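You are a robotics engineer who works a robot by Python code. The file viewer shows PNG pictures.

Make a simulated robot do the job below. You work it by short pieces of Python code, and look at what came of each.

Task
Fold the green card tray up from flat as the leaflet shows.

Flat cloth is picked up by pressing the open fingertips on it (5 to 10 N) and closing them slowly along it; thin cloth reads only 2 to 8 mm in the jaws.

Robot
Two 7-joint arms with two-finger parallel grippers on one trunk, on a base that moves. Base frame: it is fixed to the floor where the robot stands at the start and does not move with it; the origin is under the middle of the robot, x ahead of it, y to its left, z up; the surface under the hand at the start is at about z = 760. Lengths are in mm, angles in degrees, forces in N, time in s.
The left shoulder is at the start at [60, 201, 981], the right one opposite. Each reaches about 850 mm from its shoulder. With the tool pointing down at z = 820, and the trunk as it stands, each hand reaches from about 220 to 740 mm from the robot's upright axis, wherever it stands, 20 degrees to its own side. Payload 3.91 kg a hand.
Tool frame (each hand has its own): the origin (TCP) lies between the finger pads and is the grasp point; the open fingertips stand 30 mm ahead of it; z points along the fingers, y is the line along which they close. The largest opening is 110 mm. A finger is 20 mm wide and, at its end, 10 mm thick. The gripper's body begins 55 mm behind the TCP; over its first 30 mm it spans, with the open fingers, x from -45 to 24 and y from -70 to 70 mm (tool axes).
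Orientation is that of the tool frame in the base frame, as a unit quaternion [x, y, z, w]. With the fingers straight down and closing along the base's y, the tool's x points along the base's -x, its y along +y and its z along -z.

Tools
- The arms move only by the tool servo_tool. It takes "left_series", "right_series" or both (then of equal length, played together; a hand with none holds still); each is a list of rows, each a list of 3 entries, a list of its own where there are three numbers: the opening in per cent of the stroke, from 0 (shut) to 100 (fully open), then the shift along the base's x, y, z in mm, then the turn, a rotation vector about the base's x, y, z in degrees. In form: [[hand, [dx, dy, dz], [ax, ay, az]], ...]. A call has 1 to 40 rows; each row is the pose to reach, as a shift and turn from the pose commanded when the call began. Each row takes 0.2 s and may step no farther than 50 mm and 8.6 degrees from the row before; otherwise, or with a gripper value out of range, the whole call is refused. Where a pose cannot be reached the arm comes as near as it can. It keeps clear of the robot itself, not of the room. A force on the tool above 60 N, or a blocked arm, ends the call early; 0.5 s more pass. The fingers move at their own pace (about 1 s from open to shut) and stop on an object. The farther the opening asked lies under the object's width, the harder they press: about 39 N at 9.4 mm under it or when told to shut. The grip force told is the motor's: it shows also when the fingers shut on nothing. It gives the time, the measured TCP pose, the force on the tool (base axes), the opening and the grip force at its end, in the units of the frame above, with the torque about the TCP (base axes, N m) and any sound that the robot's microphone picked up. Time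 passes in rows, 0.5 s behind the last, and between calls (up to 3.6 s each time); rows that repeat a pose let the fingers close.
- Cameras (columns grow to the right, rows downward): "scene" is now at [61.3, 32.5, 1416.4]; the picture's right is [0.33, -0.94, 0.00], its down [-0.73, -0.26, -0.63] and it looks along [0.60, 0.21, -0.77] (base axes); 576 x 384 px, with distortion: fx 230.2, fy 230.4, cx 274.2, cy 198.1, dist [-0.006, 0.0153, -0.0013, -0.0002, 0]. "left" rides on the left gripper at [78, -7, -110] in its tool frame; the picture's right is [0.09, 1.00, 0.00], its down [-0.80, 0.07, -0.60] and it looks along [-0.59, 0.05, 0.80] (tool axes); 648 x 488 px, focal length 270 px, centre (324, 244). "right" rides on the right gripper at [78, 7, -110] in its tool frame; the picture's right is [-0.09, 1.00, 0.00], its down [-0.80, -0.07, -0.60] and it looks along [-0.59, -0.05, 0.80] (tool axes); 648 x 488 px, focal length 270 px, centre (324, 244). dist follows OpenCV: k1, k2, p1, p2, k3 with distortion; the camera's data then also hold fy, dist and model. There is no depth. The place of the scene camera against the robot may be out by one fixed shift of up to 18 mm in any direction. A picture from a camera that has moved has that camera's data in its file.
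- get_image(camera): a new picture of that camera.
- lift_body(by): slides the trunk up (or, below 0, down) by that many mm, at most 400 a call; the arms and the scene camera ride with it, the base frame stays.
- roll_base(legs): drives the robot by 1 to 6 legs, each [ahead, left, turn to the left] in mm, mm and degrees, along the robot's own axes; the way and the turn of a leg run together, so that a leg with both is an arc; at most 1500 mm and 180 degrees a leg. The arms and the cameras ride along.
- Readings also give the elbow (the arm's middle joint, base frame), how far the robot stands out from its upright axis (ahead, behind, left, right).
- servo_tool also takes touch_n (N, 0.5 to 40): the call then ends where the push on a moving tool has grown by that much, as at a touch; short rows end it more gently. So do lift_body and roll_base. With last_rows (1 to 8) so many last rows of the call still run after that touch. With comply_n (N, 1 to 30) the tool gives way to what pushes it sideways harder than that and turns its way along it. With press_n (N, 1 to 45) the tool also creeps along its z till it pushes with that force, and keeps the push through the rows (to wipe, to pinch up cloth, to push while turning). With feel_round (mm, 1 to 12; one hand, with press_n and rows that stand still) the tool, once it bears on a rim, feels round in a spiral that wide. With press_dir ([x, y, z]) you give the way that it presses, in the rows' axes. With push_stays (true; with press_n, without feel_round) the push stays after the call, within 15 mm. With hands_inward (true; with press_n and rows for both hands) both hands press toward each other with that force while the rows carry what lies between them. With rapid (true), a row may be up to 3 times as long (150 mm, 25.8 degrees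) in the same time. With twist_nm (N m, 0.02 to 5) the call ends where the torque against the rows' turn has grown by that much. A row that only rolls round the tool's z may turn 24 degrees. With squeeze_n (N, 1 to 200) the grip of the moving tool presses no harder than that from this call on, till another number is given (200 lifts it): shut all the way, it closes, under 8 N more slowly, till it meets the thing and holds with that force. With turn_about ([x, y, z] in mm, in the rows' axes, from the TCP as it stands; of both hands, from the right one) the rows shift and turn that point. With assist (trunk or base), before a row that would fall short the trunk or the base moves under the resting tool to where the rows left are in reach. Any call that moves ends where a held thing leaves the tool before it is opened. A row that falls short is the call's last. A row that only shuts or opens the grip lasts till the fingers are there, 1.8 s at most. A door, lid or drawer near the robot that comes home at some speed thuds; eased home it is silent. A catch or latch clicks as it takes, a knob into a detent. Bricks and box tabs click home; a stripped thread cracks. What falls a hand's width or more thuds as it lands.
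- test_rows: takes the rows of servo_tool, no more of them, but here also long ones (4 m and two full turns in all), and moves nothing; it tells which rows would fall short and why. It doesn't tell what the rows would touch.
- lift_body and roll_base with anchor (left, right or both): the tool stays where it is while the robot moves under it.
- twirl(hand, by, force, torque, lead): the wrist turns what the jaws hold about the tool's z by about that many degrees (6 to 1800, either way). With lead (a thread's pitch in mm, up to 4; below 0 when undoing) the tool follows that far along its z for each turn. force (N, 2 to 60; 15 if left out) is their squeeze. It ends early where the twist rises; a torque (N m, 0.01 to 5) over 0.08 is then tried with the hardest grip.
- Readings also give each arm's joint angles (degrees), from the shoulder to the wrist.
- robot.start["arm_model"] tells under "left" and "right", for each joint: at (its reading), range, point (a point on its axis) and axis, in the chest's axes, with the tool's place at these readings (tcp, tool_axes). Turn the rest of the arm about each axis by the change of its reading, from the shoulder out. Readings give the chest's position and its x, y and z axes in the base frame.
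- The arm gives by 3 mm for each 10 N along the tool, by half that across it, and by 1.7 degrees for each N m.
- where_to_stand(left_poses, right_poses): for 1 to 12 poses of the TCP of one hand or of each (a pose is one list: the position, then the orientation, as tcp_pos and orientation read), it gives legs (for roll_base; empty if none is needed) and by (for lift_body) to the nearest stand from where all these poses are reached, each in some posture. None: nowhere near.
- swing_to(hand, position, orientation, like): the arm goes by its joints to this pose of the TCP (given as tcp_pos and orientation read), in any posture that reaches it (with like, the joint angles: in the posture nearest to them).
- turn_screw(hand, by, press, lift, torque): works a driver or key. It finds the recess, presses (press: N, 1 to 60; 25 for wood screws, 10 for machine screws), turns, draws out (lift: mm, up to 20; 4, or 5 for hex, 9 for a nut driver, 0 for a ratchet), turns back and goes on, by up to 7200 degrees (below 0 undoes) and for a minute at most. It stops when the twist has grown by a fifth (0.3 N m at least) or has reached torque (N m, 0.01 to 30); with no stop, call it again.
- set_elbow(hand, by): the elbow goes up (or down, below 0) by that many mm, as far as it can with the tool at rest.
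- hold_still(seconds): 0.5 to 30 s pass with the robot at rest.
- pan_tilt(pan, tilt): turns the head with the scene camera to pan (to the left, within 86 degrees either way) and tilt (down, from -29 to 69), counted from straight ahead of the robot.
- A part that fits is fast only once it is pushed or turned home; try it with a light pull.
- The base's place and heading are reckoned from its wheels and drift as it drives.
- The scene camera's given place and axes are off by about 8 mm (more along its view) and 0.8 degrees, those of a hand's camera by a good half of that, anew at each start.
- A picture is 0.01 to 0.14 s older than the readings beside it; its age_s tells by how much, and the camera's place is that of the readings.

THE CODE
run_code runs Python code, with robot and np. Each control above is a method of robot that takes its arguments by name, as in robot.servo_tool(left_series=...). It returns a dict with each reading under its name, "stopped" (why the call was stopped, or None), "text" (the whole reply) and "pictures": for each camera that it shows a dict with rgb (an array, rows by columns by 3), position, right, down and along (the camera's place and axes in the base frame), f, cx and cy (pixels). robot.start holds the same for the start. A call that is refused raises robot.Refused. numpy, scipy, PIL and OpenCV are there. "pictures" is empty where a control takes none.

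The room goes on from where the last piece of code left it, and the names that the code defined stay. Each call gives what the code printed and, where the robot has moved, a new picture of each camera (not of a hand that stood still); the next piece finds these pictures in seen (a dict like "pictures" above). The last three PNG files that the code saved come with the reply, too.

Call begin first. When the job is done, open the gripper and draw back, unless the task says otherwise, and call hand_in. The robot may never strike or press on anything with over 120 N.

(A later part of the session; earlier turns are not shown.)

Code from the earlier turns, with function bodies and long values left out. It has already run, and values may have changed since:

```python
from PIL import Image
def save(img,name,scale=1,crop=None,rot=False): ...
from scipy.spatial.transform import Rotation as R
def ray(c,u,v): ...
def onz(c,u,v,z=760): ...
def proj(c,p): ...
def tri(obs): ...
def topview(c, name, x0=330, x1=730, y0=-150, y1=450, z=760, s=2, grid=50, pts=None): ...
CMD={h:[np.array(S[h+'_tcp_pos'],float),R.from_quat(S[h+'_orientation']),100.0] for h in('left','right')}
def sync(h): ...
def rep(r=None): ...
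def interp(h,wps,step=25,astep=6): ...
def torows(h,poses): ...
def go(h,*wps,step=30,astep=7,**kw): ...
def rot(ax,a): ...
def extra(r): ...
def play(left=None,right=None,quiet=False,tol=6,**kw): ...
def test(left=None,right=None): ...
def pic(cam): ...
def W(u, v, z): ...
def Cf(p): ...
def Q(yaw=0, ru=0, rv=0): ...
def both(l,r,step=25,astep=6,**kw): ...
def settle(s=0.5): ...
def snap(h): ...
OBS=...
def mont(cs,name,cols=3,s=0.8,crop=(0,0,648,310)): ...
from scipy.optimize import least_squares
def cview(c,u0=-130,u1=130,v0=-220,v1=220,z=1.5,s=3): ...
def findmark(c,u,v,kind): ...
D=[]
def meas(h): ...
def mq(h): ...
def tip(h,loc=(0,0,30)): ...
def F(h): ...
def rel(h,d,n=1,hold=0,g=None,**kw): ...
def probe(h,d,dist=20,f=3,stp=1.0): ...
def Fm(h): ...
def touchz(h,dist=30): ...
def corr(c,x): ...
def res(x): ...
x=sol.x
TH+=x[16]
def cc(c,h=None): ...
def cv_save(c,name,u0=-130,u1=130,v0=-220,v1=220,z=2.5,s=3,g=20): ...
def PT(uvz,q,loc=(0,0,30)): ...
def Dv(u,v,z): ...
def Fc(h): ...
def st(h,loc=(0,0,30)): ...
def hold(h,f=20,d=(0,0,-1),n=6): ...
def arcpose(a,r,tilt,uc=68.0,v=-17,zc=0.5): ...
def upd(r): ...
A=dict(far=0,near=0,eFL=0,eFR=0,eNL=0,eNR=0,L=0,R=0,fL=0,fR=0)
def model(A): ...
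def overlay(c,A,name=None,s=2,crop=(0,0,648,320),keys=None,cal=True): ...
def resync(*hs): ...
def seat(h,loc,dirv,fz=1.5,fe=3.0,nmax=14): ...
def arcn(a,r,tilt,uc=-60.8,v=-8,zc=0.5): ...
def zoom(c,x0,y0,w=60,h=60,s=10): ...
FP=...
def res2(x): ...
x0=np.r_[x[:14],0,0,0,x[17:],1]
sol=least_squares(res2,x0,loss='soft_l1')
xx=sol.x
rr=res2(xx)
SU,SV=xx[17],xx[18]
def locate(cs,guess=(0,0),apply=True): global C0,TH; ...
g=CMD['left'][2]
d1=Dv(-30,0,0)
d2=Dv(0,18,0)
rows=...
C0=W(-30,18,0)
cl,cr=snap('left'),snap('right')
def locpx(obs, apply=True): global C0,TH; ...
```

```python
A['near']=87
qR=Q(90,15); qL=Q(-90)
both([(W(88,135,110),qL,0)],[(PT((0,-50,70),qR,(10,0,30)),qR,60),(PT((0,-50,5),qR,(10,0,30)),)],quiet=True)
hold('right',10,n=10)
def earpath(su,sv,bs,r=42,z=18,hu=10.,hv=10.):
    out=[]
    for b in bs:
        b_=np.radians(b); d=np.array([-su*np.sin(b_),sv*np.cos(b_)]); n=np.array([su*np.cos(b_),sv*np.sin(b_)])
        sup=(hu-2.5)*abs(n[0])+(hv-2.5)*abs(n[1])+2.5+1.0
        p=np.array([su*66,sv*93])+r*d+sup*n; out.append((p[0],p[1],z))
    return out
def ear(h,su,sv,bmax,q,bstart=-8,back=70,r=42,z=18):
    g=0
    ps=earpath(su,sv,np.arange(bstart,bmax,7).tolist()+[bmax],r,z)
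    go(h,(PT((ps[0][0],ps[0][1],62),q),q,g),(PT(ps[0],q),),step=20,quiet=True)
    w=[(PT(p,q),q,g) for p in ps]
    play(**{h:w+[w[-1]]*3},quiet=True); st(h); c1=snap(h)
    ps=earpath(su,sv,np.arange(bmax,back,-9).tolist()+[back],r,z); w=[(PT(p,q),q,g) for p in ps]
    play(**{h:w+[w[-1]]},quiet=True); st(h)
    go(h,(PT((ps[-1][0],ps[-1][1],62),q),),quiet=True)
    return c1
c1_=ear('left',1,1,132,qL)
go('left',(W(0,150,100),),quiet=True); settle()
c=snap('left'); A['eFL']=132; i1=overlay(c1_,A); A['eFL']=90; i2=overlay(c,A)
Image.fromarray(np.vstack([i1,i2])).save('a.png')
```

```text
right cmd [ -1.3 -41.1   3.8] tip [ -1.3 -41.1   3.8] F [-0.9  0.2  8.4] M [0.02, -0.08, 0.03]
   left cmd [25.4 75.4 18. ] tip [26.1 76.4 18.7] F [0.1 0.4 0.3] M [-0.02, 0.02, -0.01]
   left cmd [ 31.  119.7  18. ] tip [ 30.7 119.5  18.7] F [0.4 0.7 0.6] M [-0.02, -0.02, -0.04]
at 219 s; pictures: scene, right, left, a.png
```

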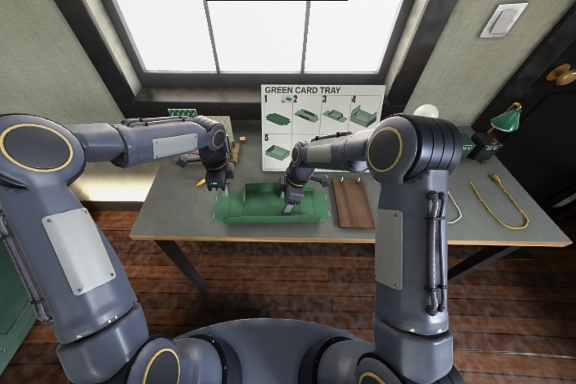

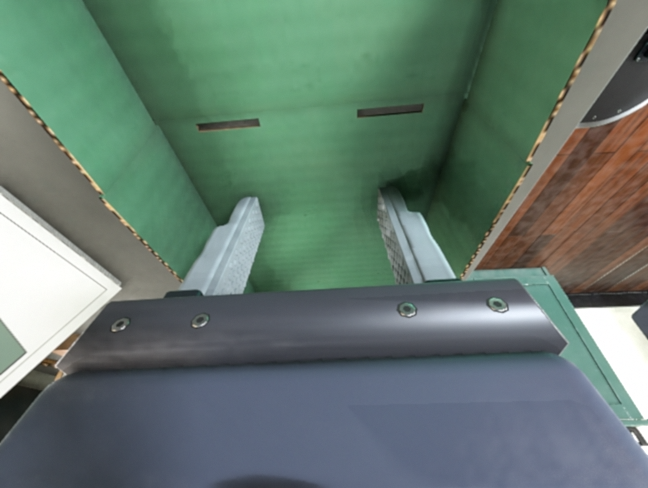

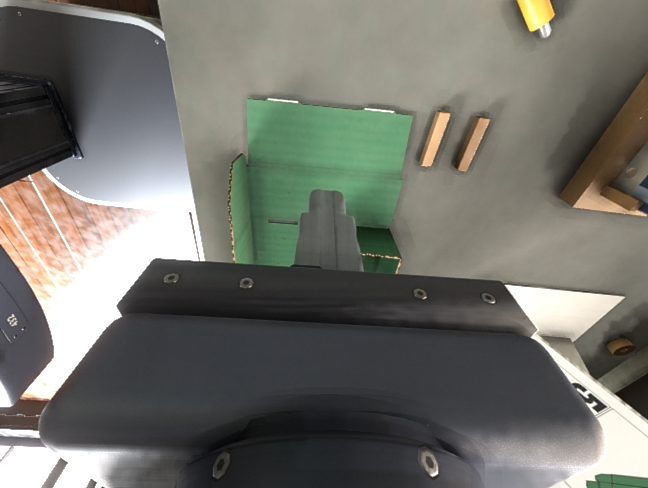

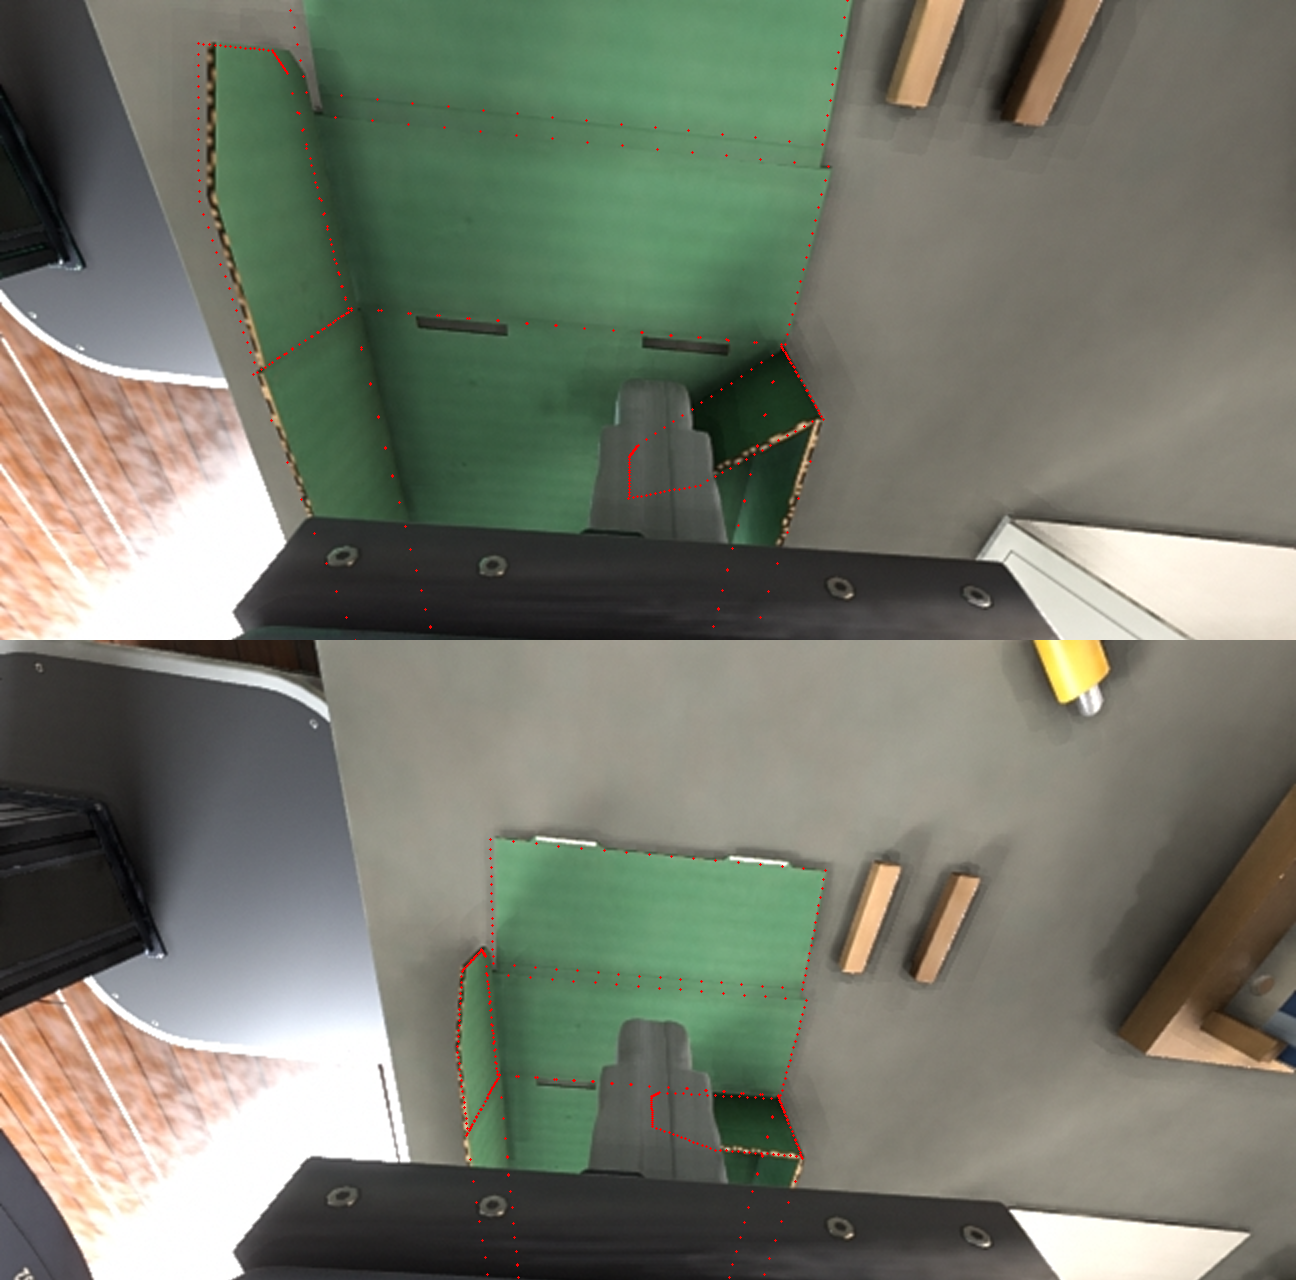

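```python
go('left',(W(-86,135,95),),quiet=True)
c1_=ear('left',-1,1,133,qL)
go('left',(W(0,110,110),qL,100),quiet=True); settle(1.0)
c=snap('left'); A['eNL']=132; i1=overlay(c1_,A); A['eNL']=90; i2=overlay(c,A)
Image.fromarray(np.vstack([i1,i2])).save('a.png')
```

```text
left cmd [-25.7  74.7  18. ] tip [-24.5  73.3  16.8] F [0.2 0.4 0.4] M [0.02, 0.06, -0.02]
   left cmd [-31.  119.7  18. ] tip [-30.8 121.5  17.6] F [ 0.1 -0.3 -0.5] M [-0.03, 0.05, -0.02]
at 232 s; pictures: scene, left, a.png
```

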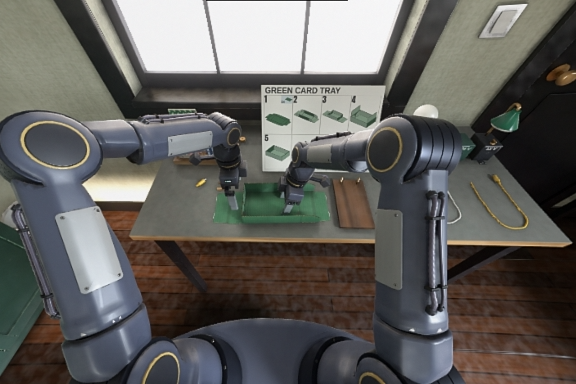

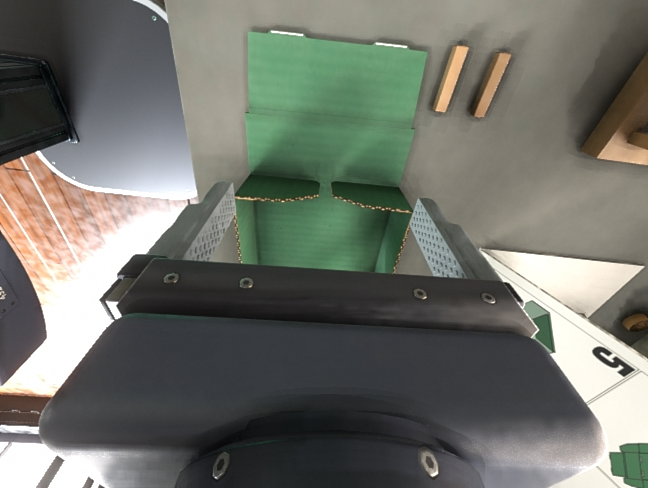

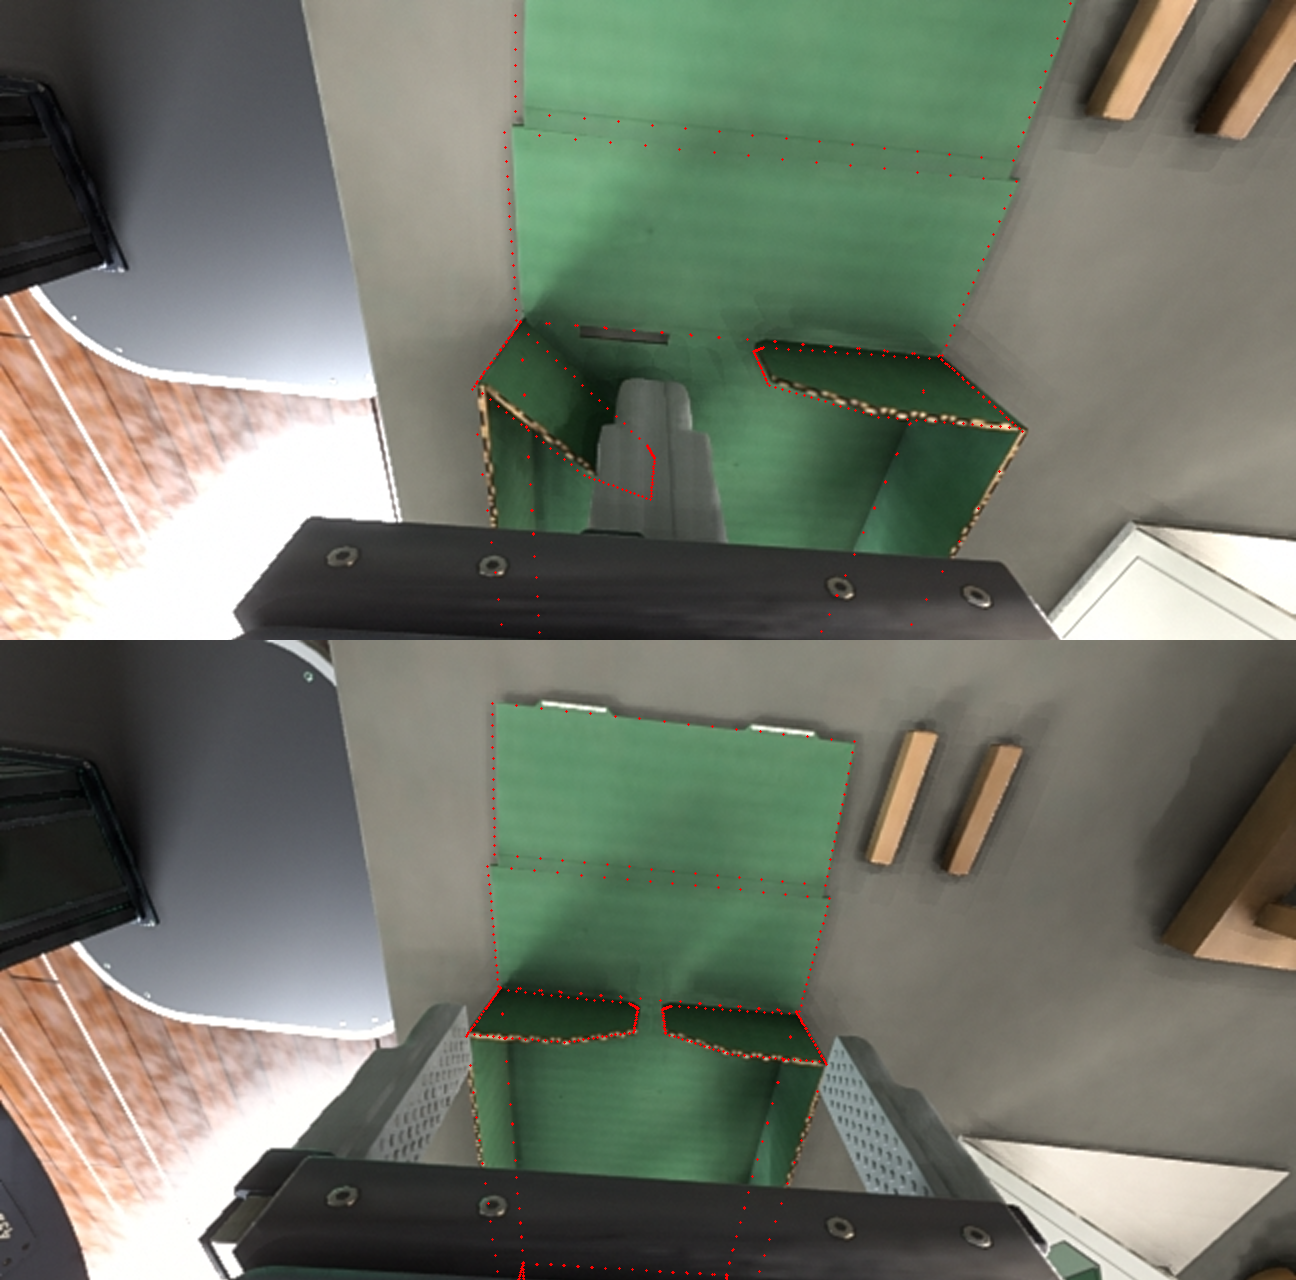

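```python
rel('right',[0,0,75],5,1); resync('right')
qR=Q(90); qL=Q(-90,-15)
both([(PT((0,50,70),qL,(10,0,30)),qL,60),(PT((0,50,5),qL,(10,0,30)),)],[(W(88,-135,105),qR,0)],quiet=True)
hold('left',10,n=10)
c1_=ear('right',1,-1,133,qR)
go('right',(W(-86,-135,95),),quiet=True)
c2_=ear('right',-1,-1,133,qR)
go('right',(W(0,-110,110),qR,100),quiet=True); settle(1.0)
c=snap('right'); A['eFR']=90; A['eNR']=132; i1=overlay(c2_,A); A['eNR']=90; i2=overlay(c,A)
Image.fromarray(np.vstack([i1,i2])).save('a.png')
```

```text
left cmd [-0.5 41.5  4.6] tip [-0.5 41.5  4.6] F [-1.7  0.7  8.8] M [0.07, -0.02, -0.03]
   right cmd [ 25.7 -74.7  18. ] tip [ 24.5 -74.7  17.6] F [-0.4 -0.5  0.1] M [-0.02, -0.02, 0.0]
   right cmd [  31.  -119.7   18. ] tip [  29.7 -119.5   17. ] F [-0.3  0.6  0.7] M [0.02, 0.01, -0.03]
   right cmd [-25.7 -74.7  18. ] tip [-26.2 -75.   17. ] F [-0.1 -0.7  0. ] M [0.0, -0.02, 0.0]
   right cmd [ -31.  -119.7   18. ] tip [ -32.2 -121.3   18.5] F [-0.3  0.1 -0.3] M [0.04, -0.01, 0.0]
at 260 s; pictures: scene, right, left, a.png
```

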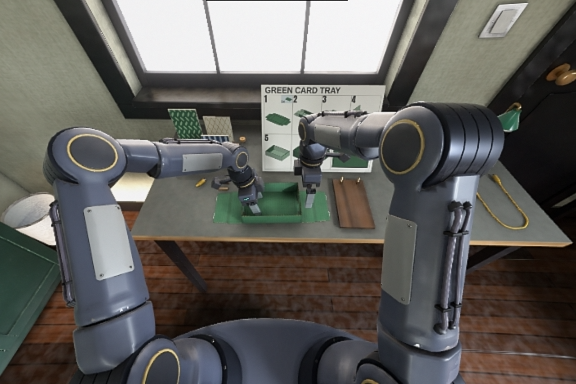

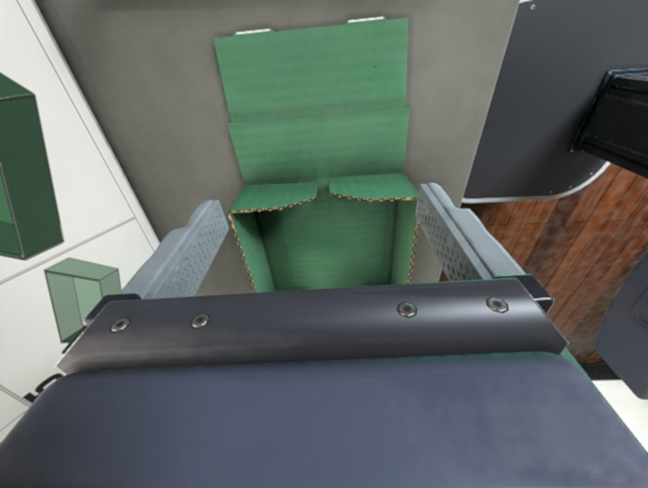

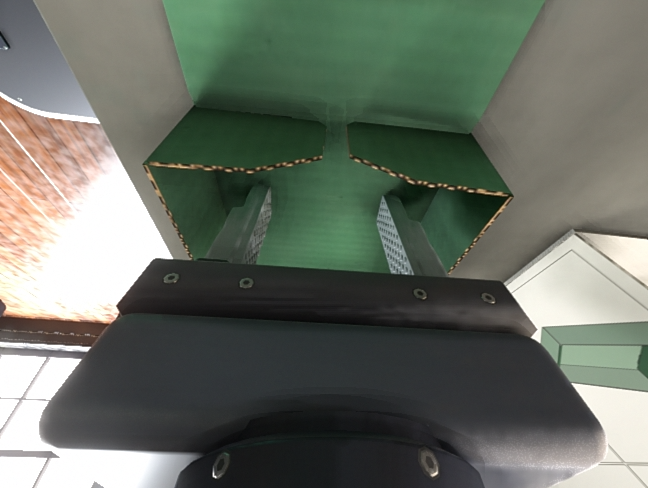

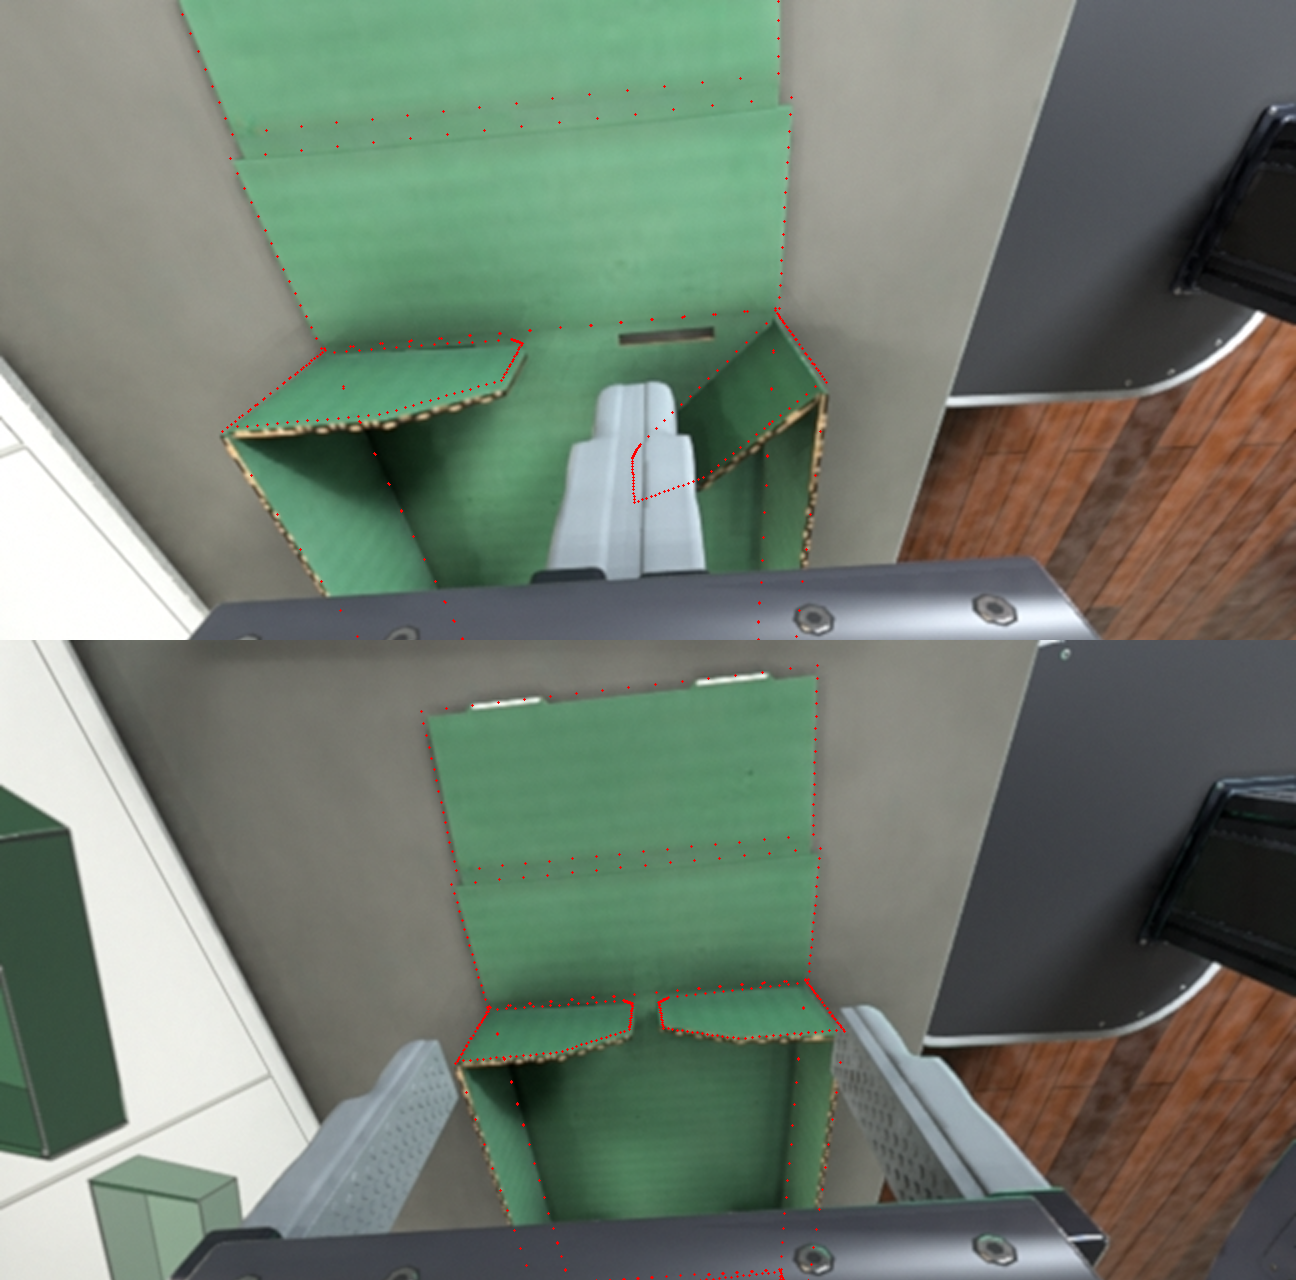

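```python
hold('left',18,n=8)
qR=Q(0,3.0); GR=56; LR=(0,-GR*1.1/2,30)
wr=interp('right',[(W(0,-150,120),Q(45),GR),(PT((0,-196,70),qR,LR),qR,GR),(PT((0,-196,22),qR,LR),)],20,7)
t=test(right=wr)
play(right=wr+[wr[-1]]*2,quiet=True); st('right',LR)
c=snap('right'); overlay(c,A,'a.png')
```

```text
left cmd [-0.2 41.3  4.4] tip [-0.2 41.3  4.4] F [-2.6  1.9 17.1] M [0.09, 0.07, 0.01]
every row is in reach
   right cmd [  -0. -196.   22.] tip [  -2.3 -195.4   20.8] F [ 0.1 -0.2 -0.4] M [0.0, -0.02, -0.03]
at 266 s; pictures: scene, right, a.png
```

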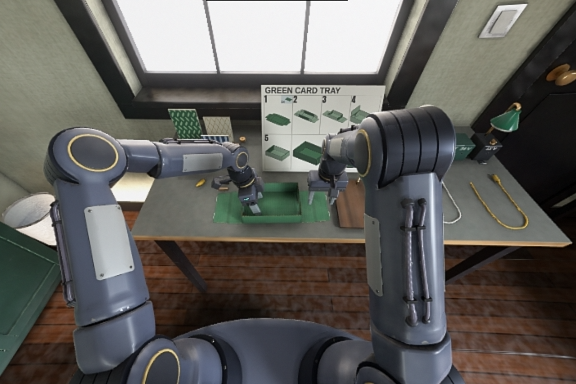

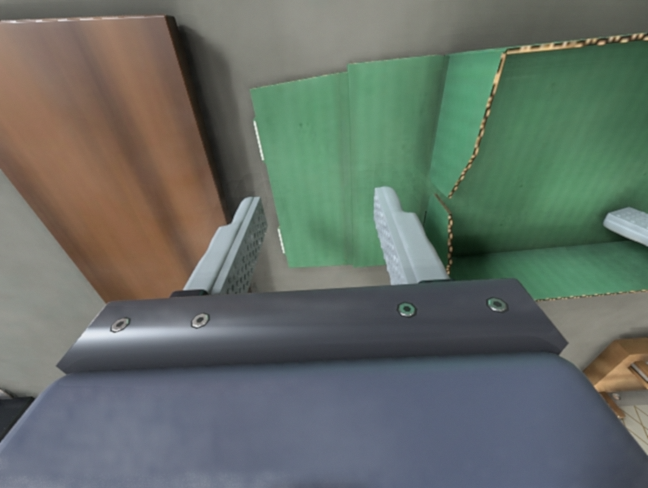

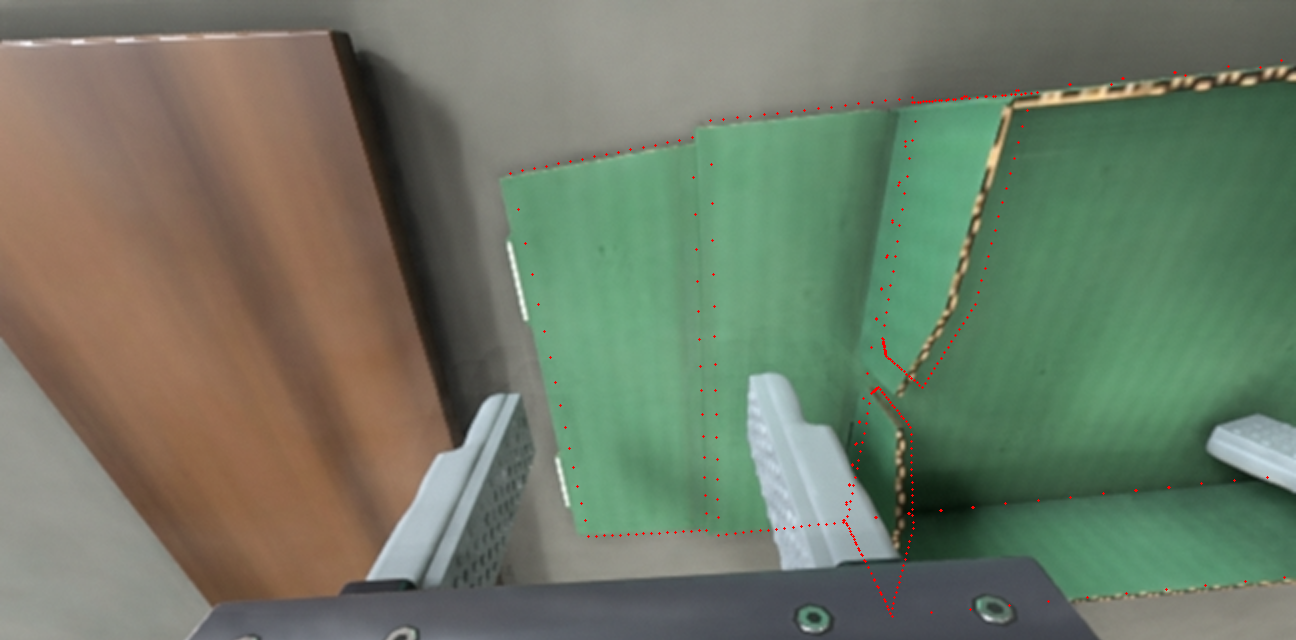

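```python
for px in ((271,180),(225,215),(215,175)): print(Cf(onz(cc(c),*px,761)))
go('right',(PT((1,-199,12),qR,LR),),(PT((1,-199,2.5),qR,LR),),step=4,quiet=True); rel('right',[0,0,0],1,2); st('right',LR)
print(seat('right',LR,(0,0.8,0),fz=0.9,fe=2.2))
```

```text
[ -11.3 -194.4    1. ]
[   9.3 -229.3    1. ]
[ -18.1 -226.6    1. ]
   right cmd [   1.  -199.     2.5] tip [  -1.  -198.8    1. ] F [-0.6 -0.  -0.2] M [0.0, 0.0, 0.01]
   right cmd [   1.  -199.     0.1] tip [  -0.  -199.3   -0.3] F [-2.   0.1  3.6] M [-0.17, 0.04, -0.07]
   right cmd [   1.  -198.2    0.1] tip [   0.  -199.2   -0.3] F [-0.5 -1.3  3.8] M [-0.19, 0.02, -0.01]
   right cmd [   1.  -197.4    0.1] tip [  -0.  -198.7    0.3] F [-1.  -1.   2.4] M [-0.1, 0.03, -0.03]
   right cmd [   1.  -196.6    0.1] tip [   0.2 -197.8    0.6] F [ 0.2 -1.4  1.4] M [-0.15, -0.01, 0.01]
   right cmd [   1.  -195.8    0.1] tip [  -0.3 -196.7    0.4] F [ 0.6 -1.8  1.4] M [-0.06, -0.03, 0.0]
   right cmd [   1.  -195.     0.1] tip [  -0.4 -196.6    0.2] F [-1.  -2.   3.8] M [-0.24, 0.02, -0.02]
   right cmd [   1.  -194.2    0.1] tip [  -0.6 -195.6   -0.9] F [ 0.  -1.8  2.3] M [-0.12, 0.01, 0.04]
   right cmd [   1.  -193.4    0.1] tip [  -1.2 -194.6   -0.4] F [-0.7 -1.5  1.8] M [-0.11, 0.01, -0.02]
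   right cmd [   1.  -192.6    0.1] tip [  -0.7 -193.7    0.3] F [-0.5 -1.1  1.7] M [-0.1, 0.03, -0.03]
   right cmd [   1.  -191.8    0.1] tip [  -0.8 -193.7    0.2] F [ 0.3 -2.1  3.6] M [-0.21, 0.01, -0.03]
   right cmd [   1.  -191.     0.1] tip [  -0.6 -193.5    0.2] F [-1.3 -4.   1.3] M [-0.18, 0.05, -0.03]
   right cmd [   1.  -190.2    0.1] tip [  -0.6 -193.4    0.2] F [-1.5 -4.2  2. ] M [-0.17, -0.01, -0.05]
   right cmd [   1.  -189.4    0.1] tip [   0.  -192.4    1.2] F [-1.8 -6.   1. ] M [-0.23, -0.02, -0.07]
True
at 280 s; pictures: scene, right
```

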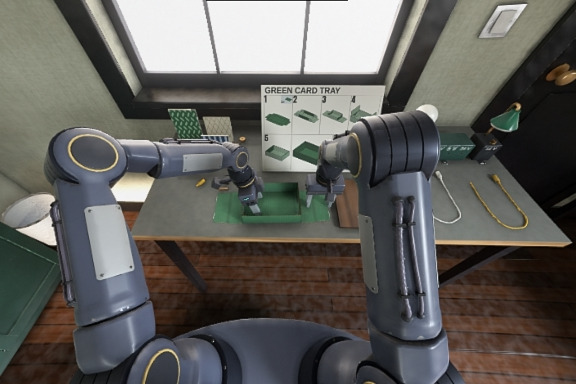

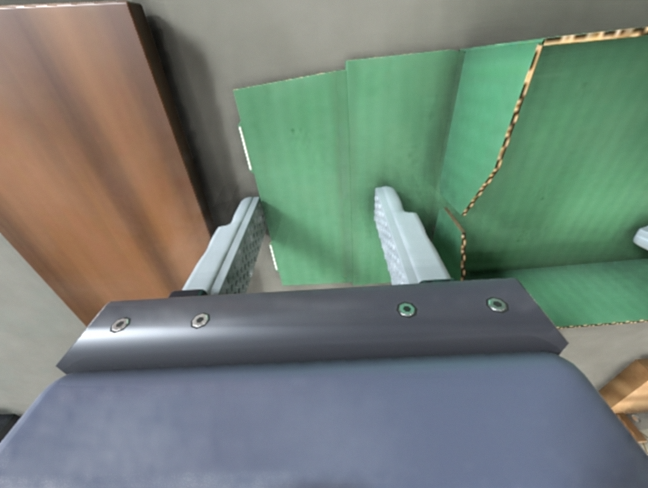

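```python
p0=CMD['right'][0]+Dv(0,-0.3,0)
w=[(p0+Dv(0,47*(1-np.cos(np.radians(a))),46*np.sin(np.radians(a))),qR,GR) for a in (5,10,15,20,25,30,35,35)]
play(right=w,quiet=True); st('right',LR); st('left')
c=snap('right'); A['fR']=35; overlay(c,A,'a.png')
```

```text
right cmd [   1.  -181.2   26.5] tip [   0.  -181.2   26. ] F [-0.3 -0.4  0.5] M [-0.02, -0.02, -0.03]
   left cmd [-0.2 41.3  4.4] tip [-0.3 40.2  3.7] F [-2.1  0.8 17.8] M [0.05, 0.02, 0.0]
at 281 s; pictures: scene, right, a.png
```

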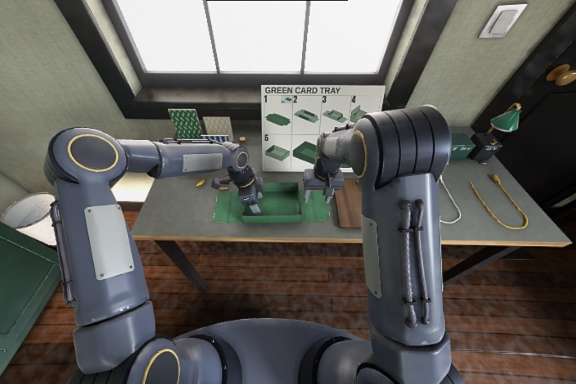

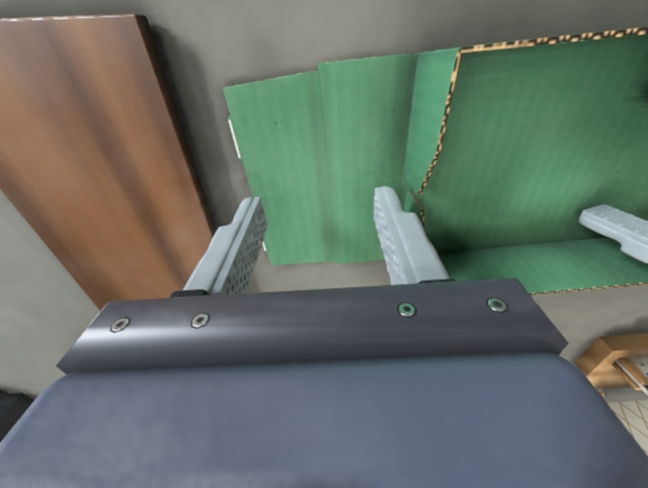

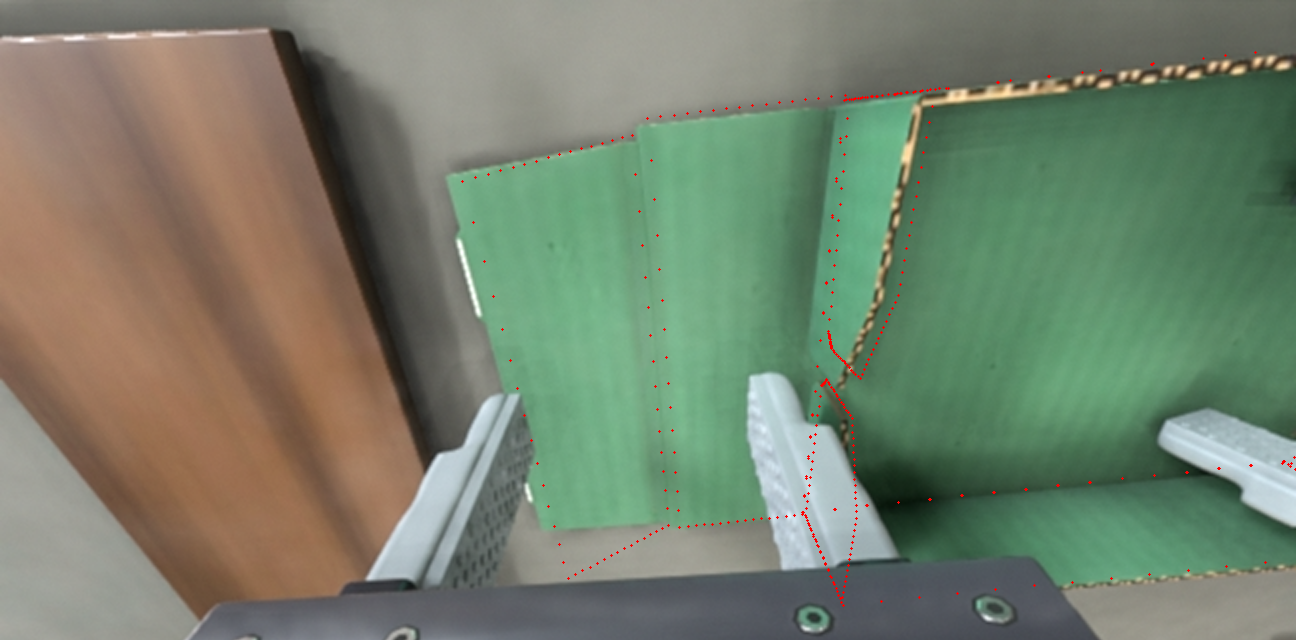

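```python
A['fR']=0
qR=Q(0,3.2); GR=50; LR=(0,-GR*1.1/2,30)
go('right',(PT((1,-197,20),qR,LR),qR,GR),quiet=True); rel('right',[0,0,0],1,2)
go('right',(PT((1,-197,1.0),qR,LR),),step=4,quiet=True); rel('right',[0,0,0],1,2); st('right',LR)
print(seat('right',LR,(0,0.8,0),fz=0.9,fe=2.2))
```

```text
right cmd [   1. -197.    1.] tip [   0.9 -197.9    0.8] F [ 1.1 -0.4  1.5] M [-0.04, -0.07, 0.06]
   right cmd [   1. -197.    1.] tip [   0.9 -197.9    0.8] F [ 1.1 -0.4  1.5] M [-0.04, -0.07, 0.06]
   right cmd [   1.  -196.2    1. ] tip [   0.8 -197.9    0.8] F [1.8 0.1 1.5] M [-0.06, -0.05, 0.02]
   right cmd [   1.  -195.4    1. ] tip [   1.2 -196.7    0. ] F [ 0.7 -1.4  3.3] M [-0.2, -0.03, 0.04]
   right cmd [   1.  -194.6    1. ] tip [   0.9 -196.2    0.1] F [ 1.  -1.8  1.8] M [-0.1, 0.02, 0.05]
   right cmd [   1.  -193.8    1. ] tip [  -0.5 -194.1   -0. ] F [ 0.3 -1.3  1.8] M [-0.12, 0.0, 0.04]
   right cmd [   1. -193.    1.] tip [   1.2 -193.9    0.2] F [-0.6 -1.6  2.1] M [-0.09, 0.05, -0.03]
   right cmd [   1.  -192.2    1. ] tip [   1.2 -193.8    0.2] F [ 0.  -2.9  1.1] M [-0.11, -0.02, -0.01]
   right cmd [   1.  -191.4    1. ] tip [   1.3 -193.7    0.3] F [ 0.5 -4.1  1.8] M [-0.19, -0.04, 0.0]
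   right cmd [   1.  -190.6    1. ] tip [   1.2 -193.6    0.2] F [-2.  -4.4  1.7] M [-0.18, 0.02, -0.02]
   right cmd [   1.  -189.8    1. ] tip [  -0.  -192.9    0.9] F [-1.9 -5.6  1.8] M [-0.26, 0.03, -0.07]
True
at 291 s; pictures: scene, right
```

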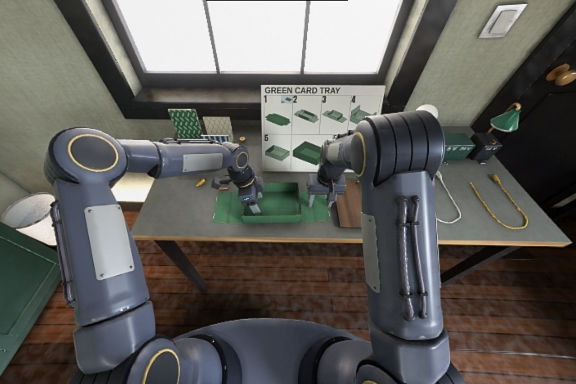

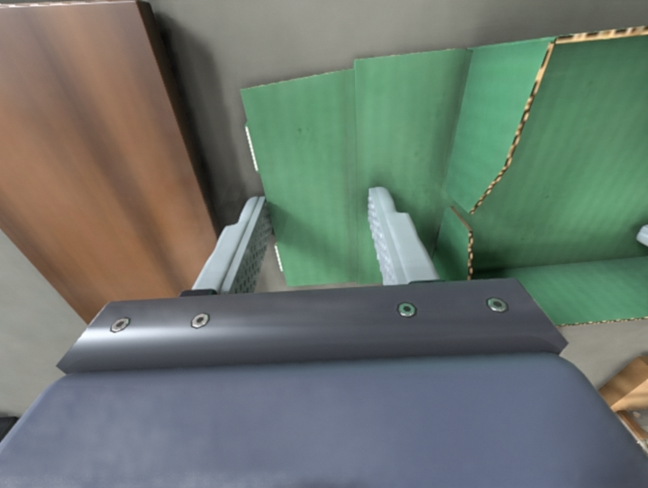

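```python
e0=Cf(CMD['right'][0]+CMD['right'][1].apply(LR)); print(e0)
def flaplift(h,sv,e0,a,loc,g,zin):
    a_=np.radians(a); z=e0[2]+46.5*np.sin(a_); v=e0[1]-sv*46.5*(1-np.cos(a_))
    d=g*1.1+(7 if z>zin else 0); t=np.degrees(np.arcsin((z-zin)/d))
    q=Q(0,sv*t); return (PT((e0[0],v,z),q,loc),q,g)
w=[flaplift('right',-1,e0,a,LR,GR,4.2) for a in (4,8,12,16,20,25,25)]
play(right=w,quiet=True); st('right',LR)
c=snap('right'); A['fR']=25; overlay(c,A,'a.png')
```

```text
[   1.  -189.8    1. ]
   right cmd [   1.  -185.4   20.7] tip [   0.1 -188.7   21.5] F [ 0.4 -7.3  1.9] M [-0.2, -0.06, 0.03]
at 293 s; pictures: scene, right, a.png
```

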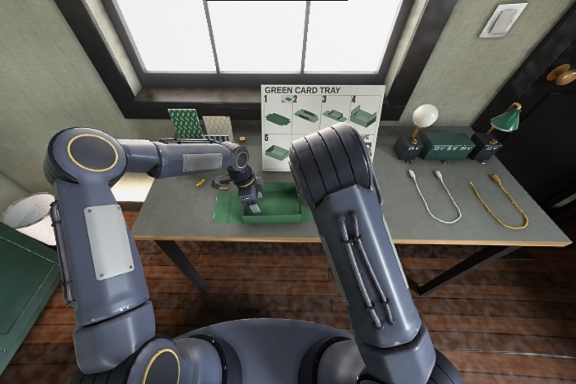

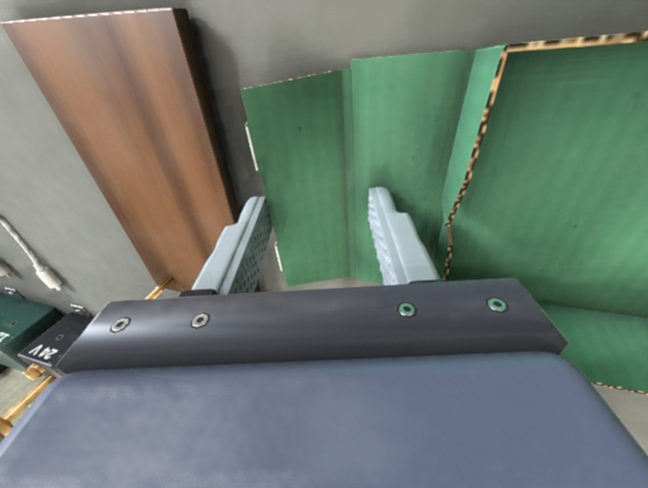

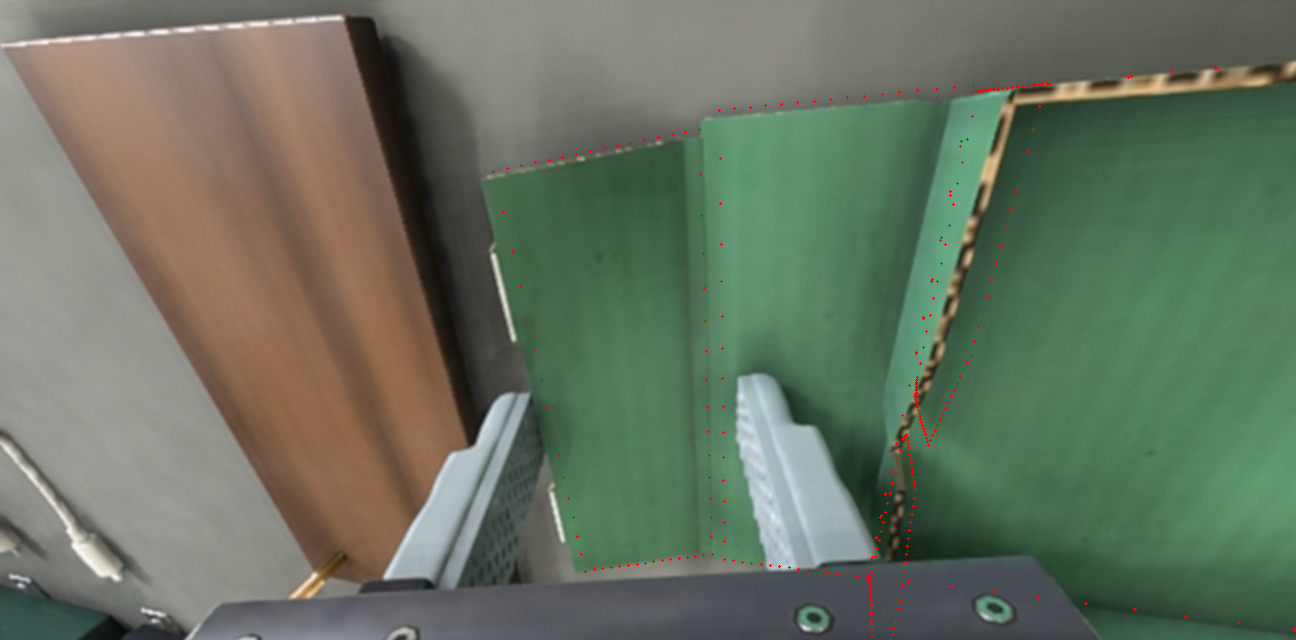

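```python
def Ep(sv,v,z,t,loc,g,u=1.0):
    q=Q(0,-sv*t); return (PT((u,v,z),q,loc),q,g)   # t: outward lean
def under(sv,e0,loc,g):
    w=[]
    for a,t in [(29,-11),(33,-6),(37,-1),(41,4),(44,10),(47,15),(50,20)]:
        a_=np.radians(a); w.append(Ep(sv,e0[1]-sv*46.5*(1-np.cos(a_)),e0[2]+46.5*np.sin(a_),t,loc,g,e0[0]))
    v,z=e0[1]-sv*46.5*(1-np.cos(a_)),e0[2]+46.5*np.sin(a_)
    for s in (2,4,6,8): w.append(Ep(sv,v-sv*s*0.34,z-s*0.94,20,loc,g,e0[0]))
    return w
w=under(-1,e0,LR,GR); t=test(right=w)
play(right=w+[w[-1]]*2,quiet=True); st('right',LR)
c=snap('right'); A['fR']=50; overlay(c,A,'a.png')
```

```text
every row is in reach
   right cmd [   1.  -170.5   29.1] tip [   0.8 -172.4   28.7] F [-0.2 -1.7  0.2] M [-0.02, -0.03, 0.01]
at 296 s; pictures: scene, right, a.png
```

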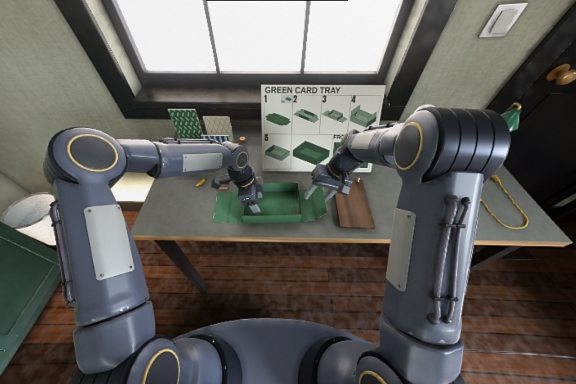

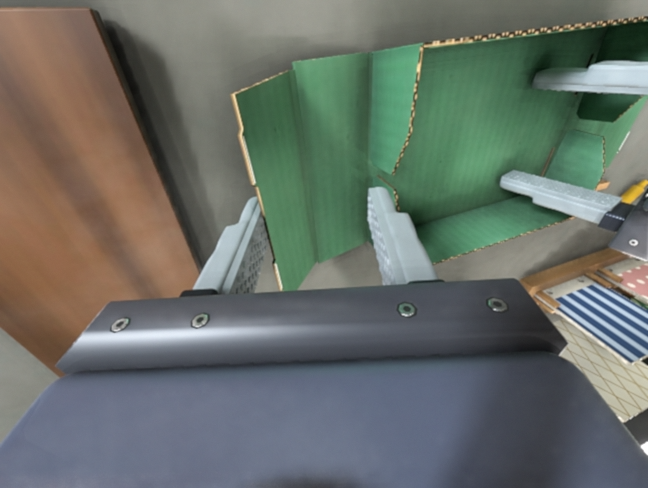

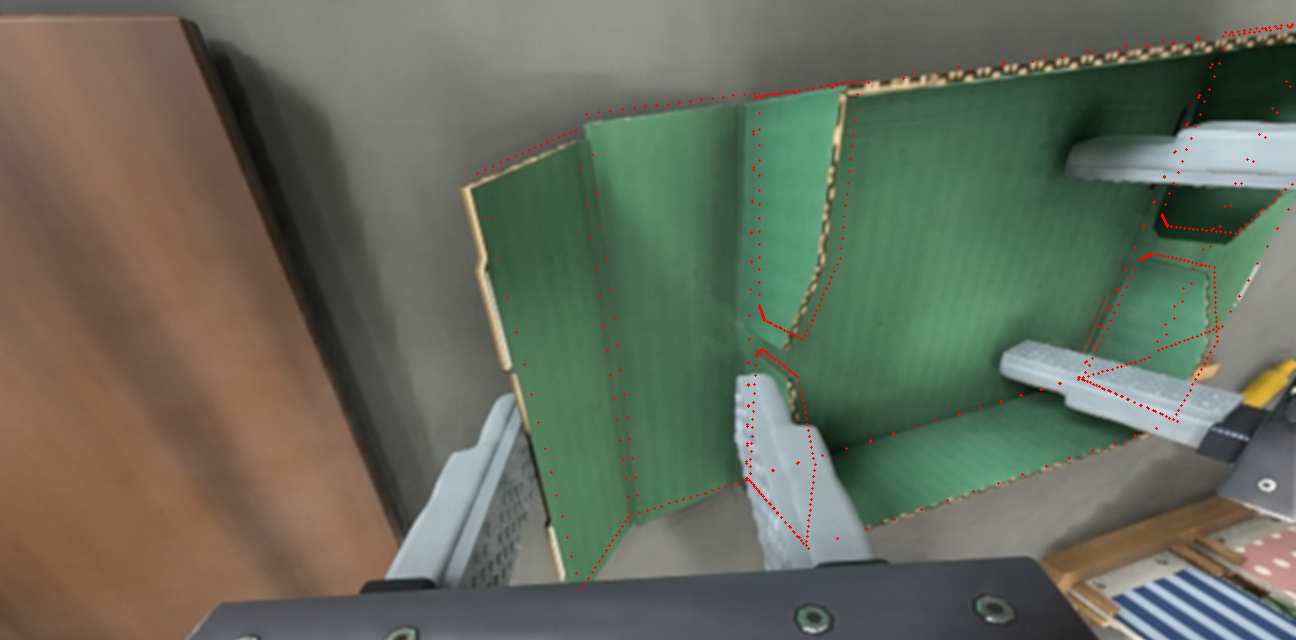

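```python
VH={-1:95.5,1:93.5}
def Earc(sv,ang,r,t,loc,g,u=1.0):
    a=np.radians(ang); return Ep(sv,sv*(VH[sv]+r*np.cos(a)),1+r*np.sin(a),t,loc,g,u)
w=[Earc(-1,a,r,20,LR,GR) for a,r in [(25,80),(30,80),(35,79.5),(40,79),(45,78.5),(50,78),(55,77),(60,76)]]
play(right=w+[w[-1]]*2,quiet=True); st('right',LR)
c=snap('right'); A['R']=45; A['fR']=40; overlay(c,A,'a.png')
```

```text
right cmd [   1.  -133.5   66.8] tip [   0.6 -135.3   66. ] F [ 0.2 -1.5  1.1] M [-0.06, -0.02, 0.02]
at 298 s; pictures: scene, right, a.png
```

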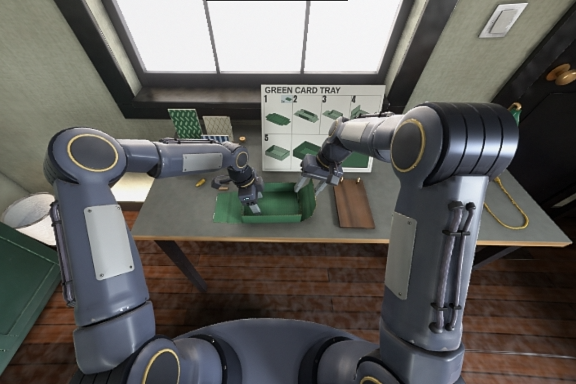

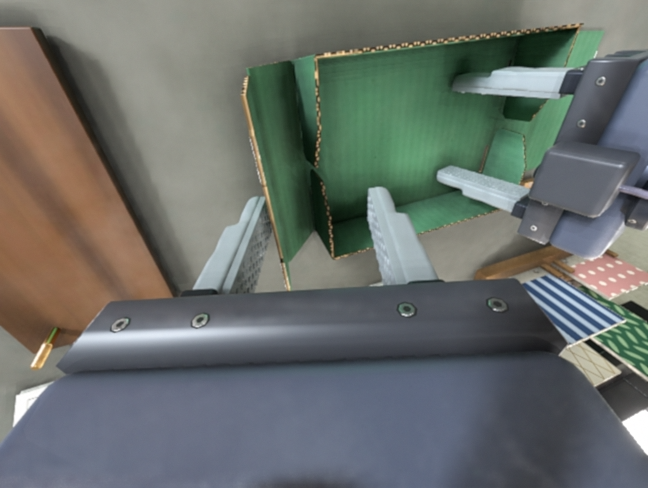

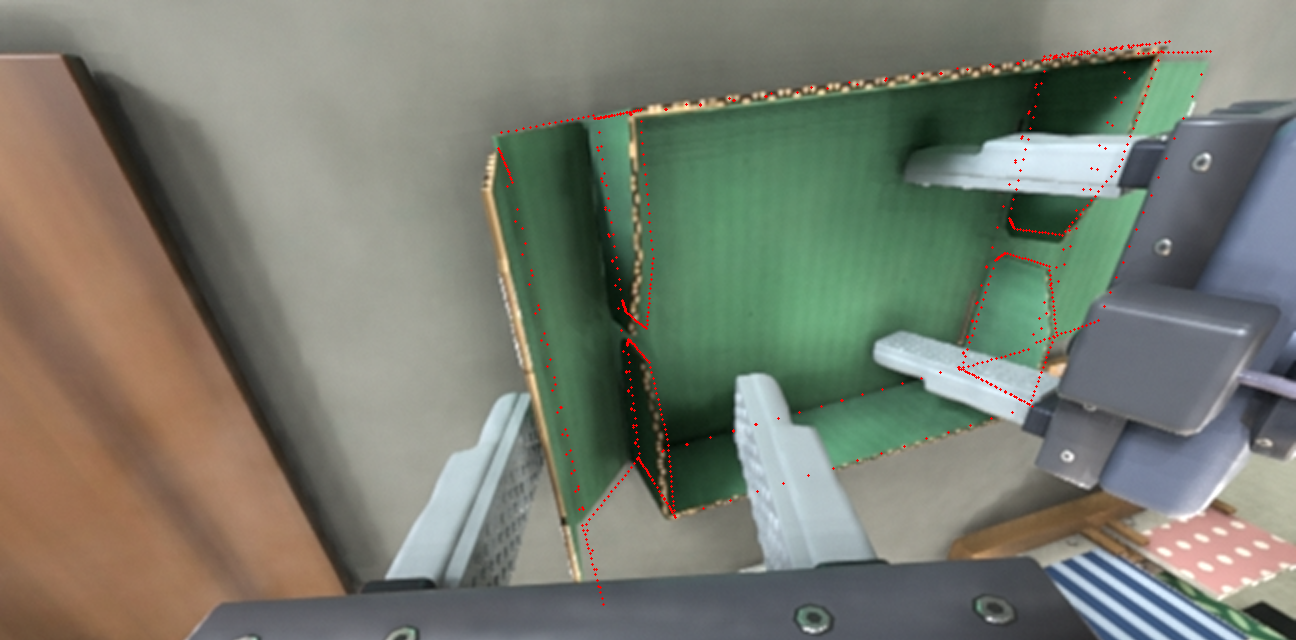

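```python
w=[Earc(-1,a,r,20,LR,GR) for a,r in [(65,75),(70,74),(75,73),(80,72),(85,71),(90,70)]]
play(right=w+[w[-1]]*2,quiet=True); st('right',LR)
c=snap('right'); A['R']=78; A['fR']=35; i1=overlay(c,A)
w=[Earc(-1,a,r,20,LR,GR) for a,r in [(94,69),(98,68.5),(102,68),(105,68)]]
play(right=w+[w[-1]]*2,quiet=True); st('right',LR)
c=snap('right'); A['R']=90; A['fR']=45; i2=overlay(c,A)
Image.fromarray(np.vstack([i1,i2])).save('a.png')
```

```text
right cmd [  1.  -95.5  71. ] tip [  0.5 -96.3  70.7] F [-0.  -0.6  0.4] M [-0.01, -0.02, -0.01]
   right cmd [  1.  -77.9  66.7] tip [  0.2 -79.2  65.3] F [ 0.1 -2.5  0.7] M [-0.06, 0.01, 0.0]
at 301 s; pictures: scene, right, a.png
```

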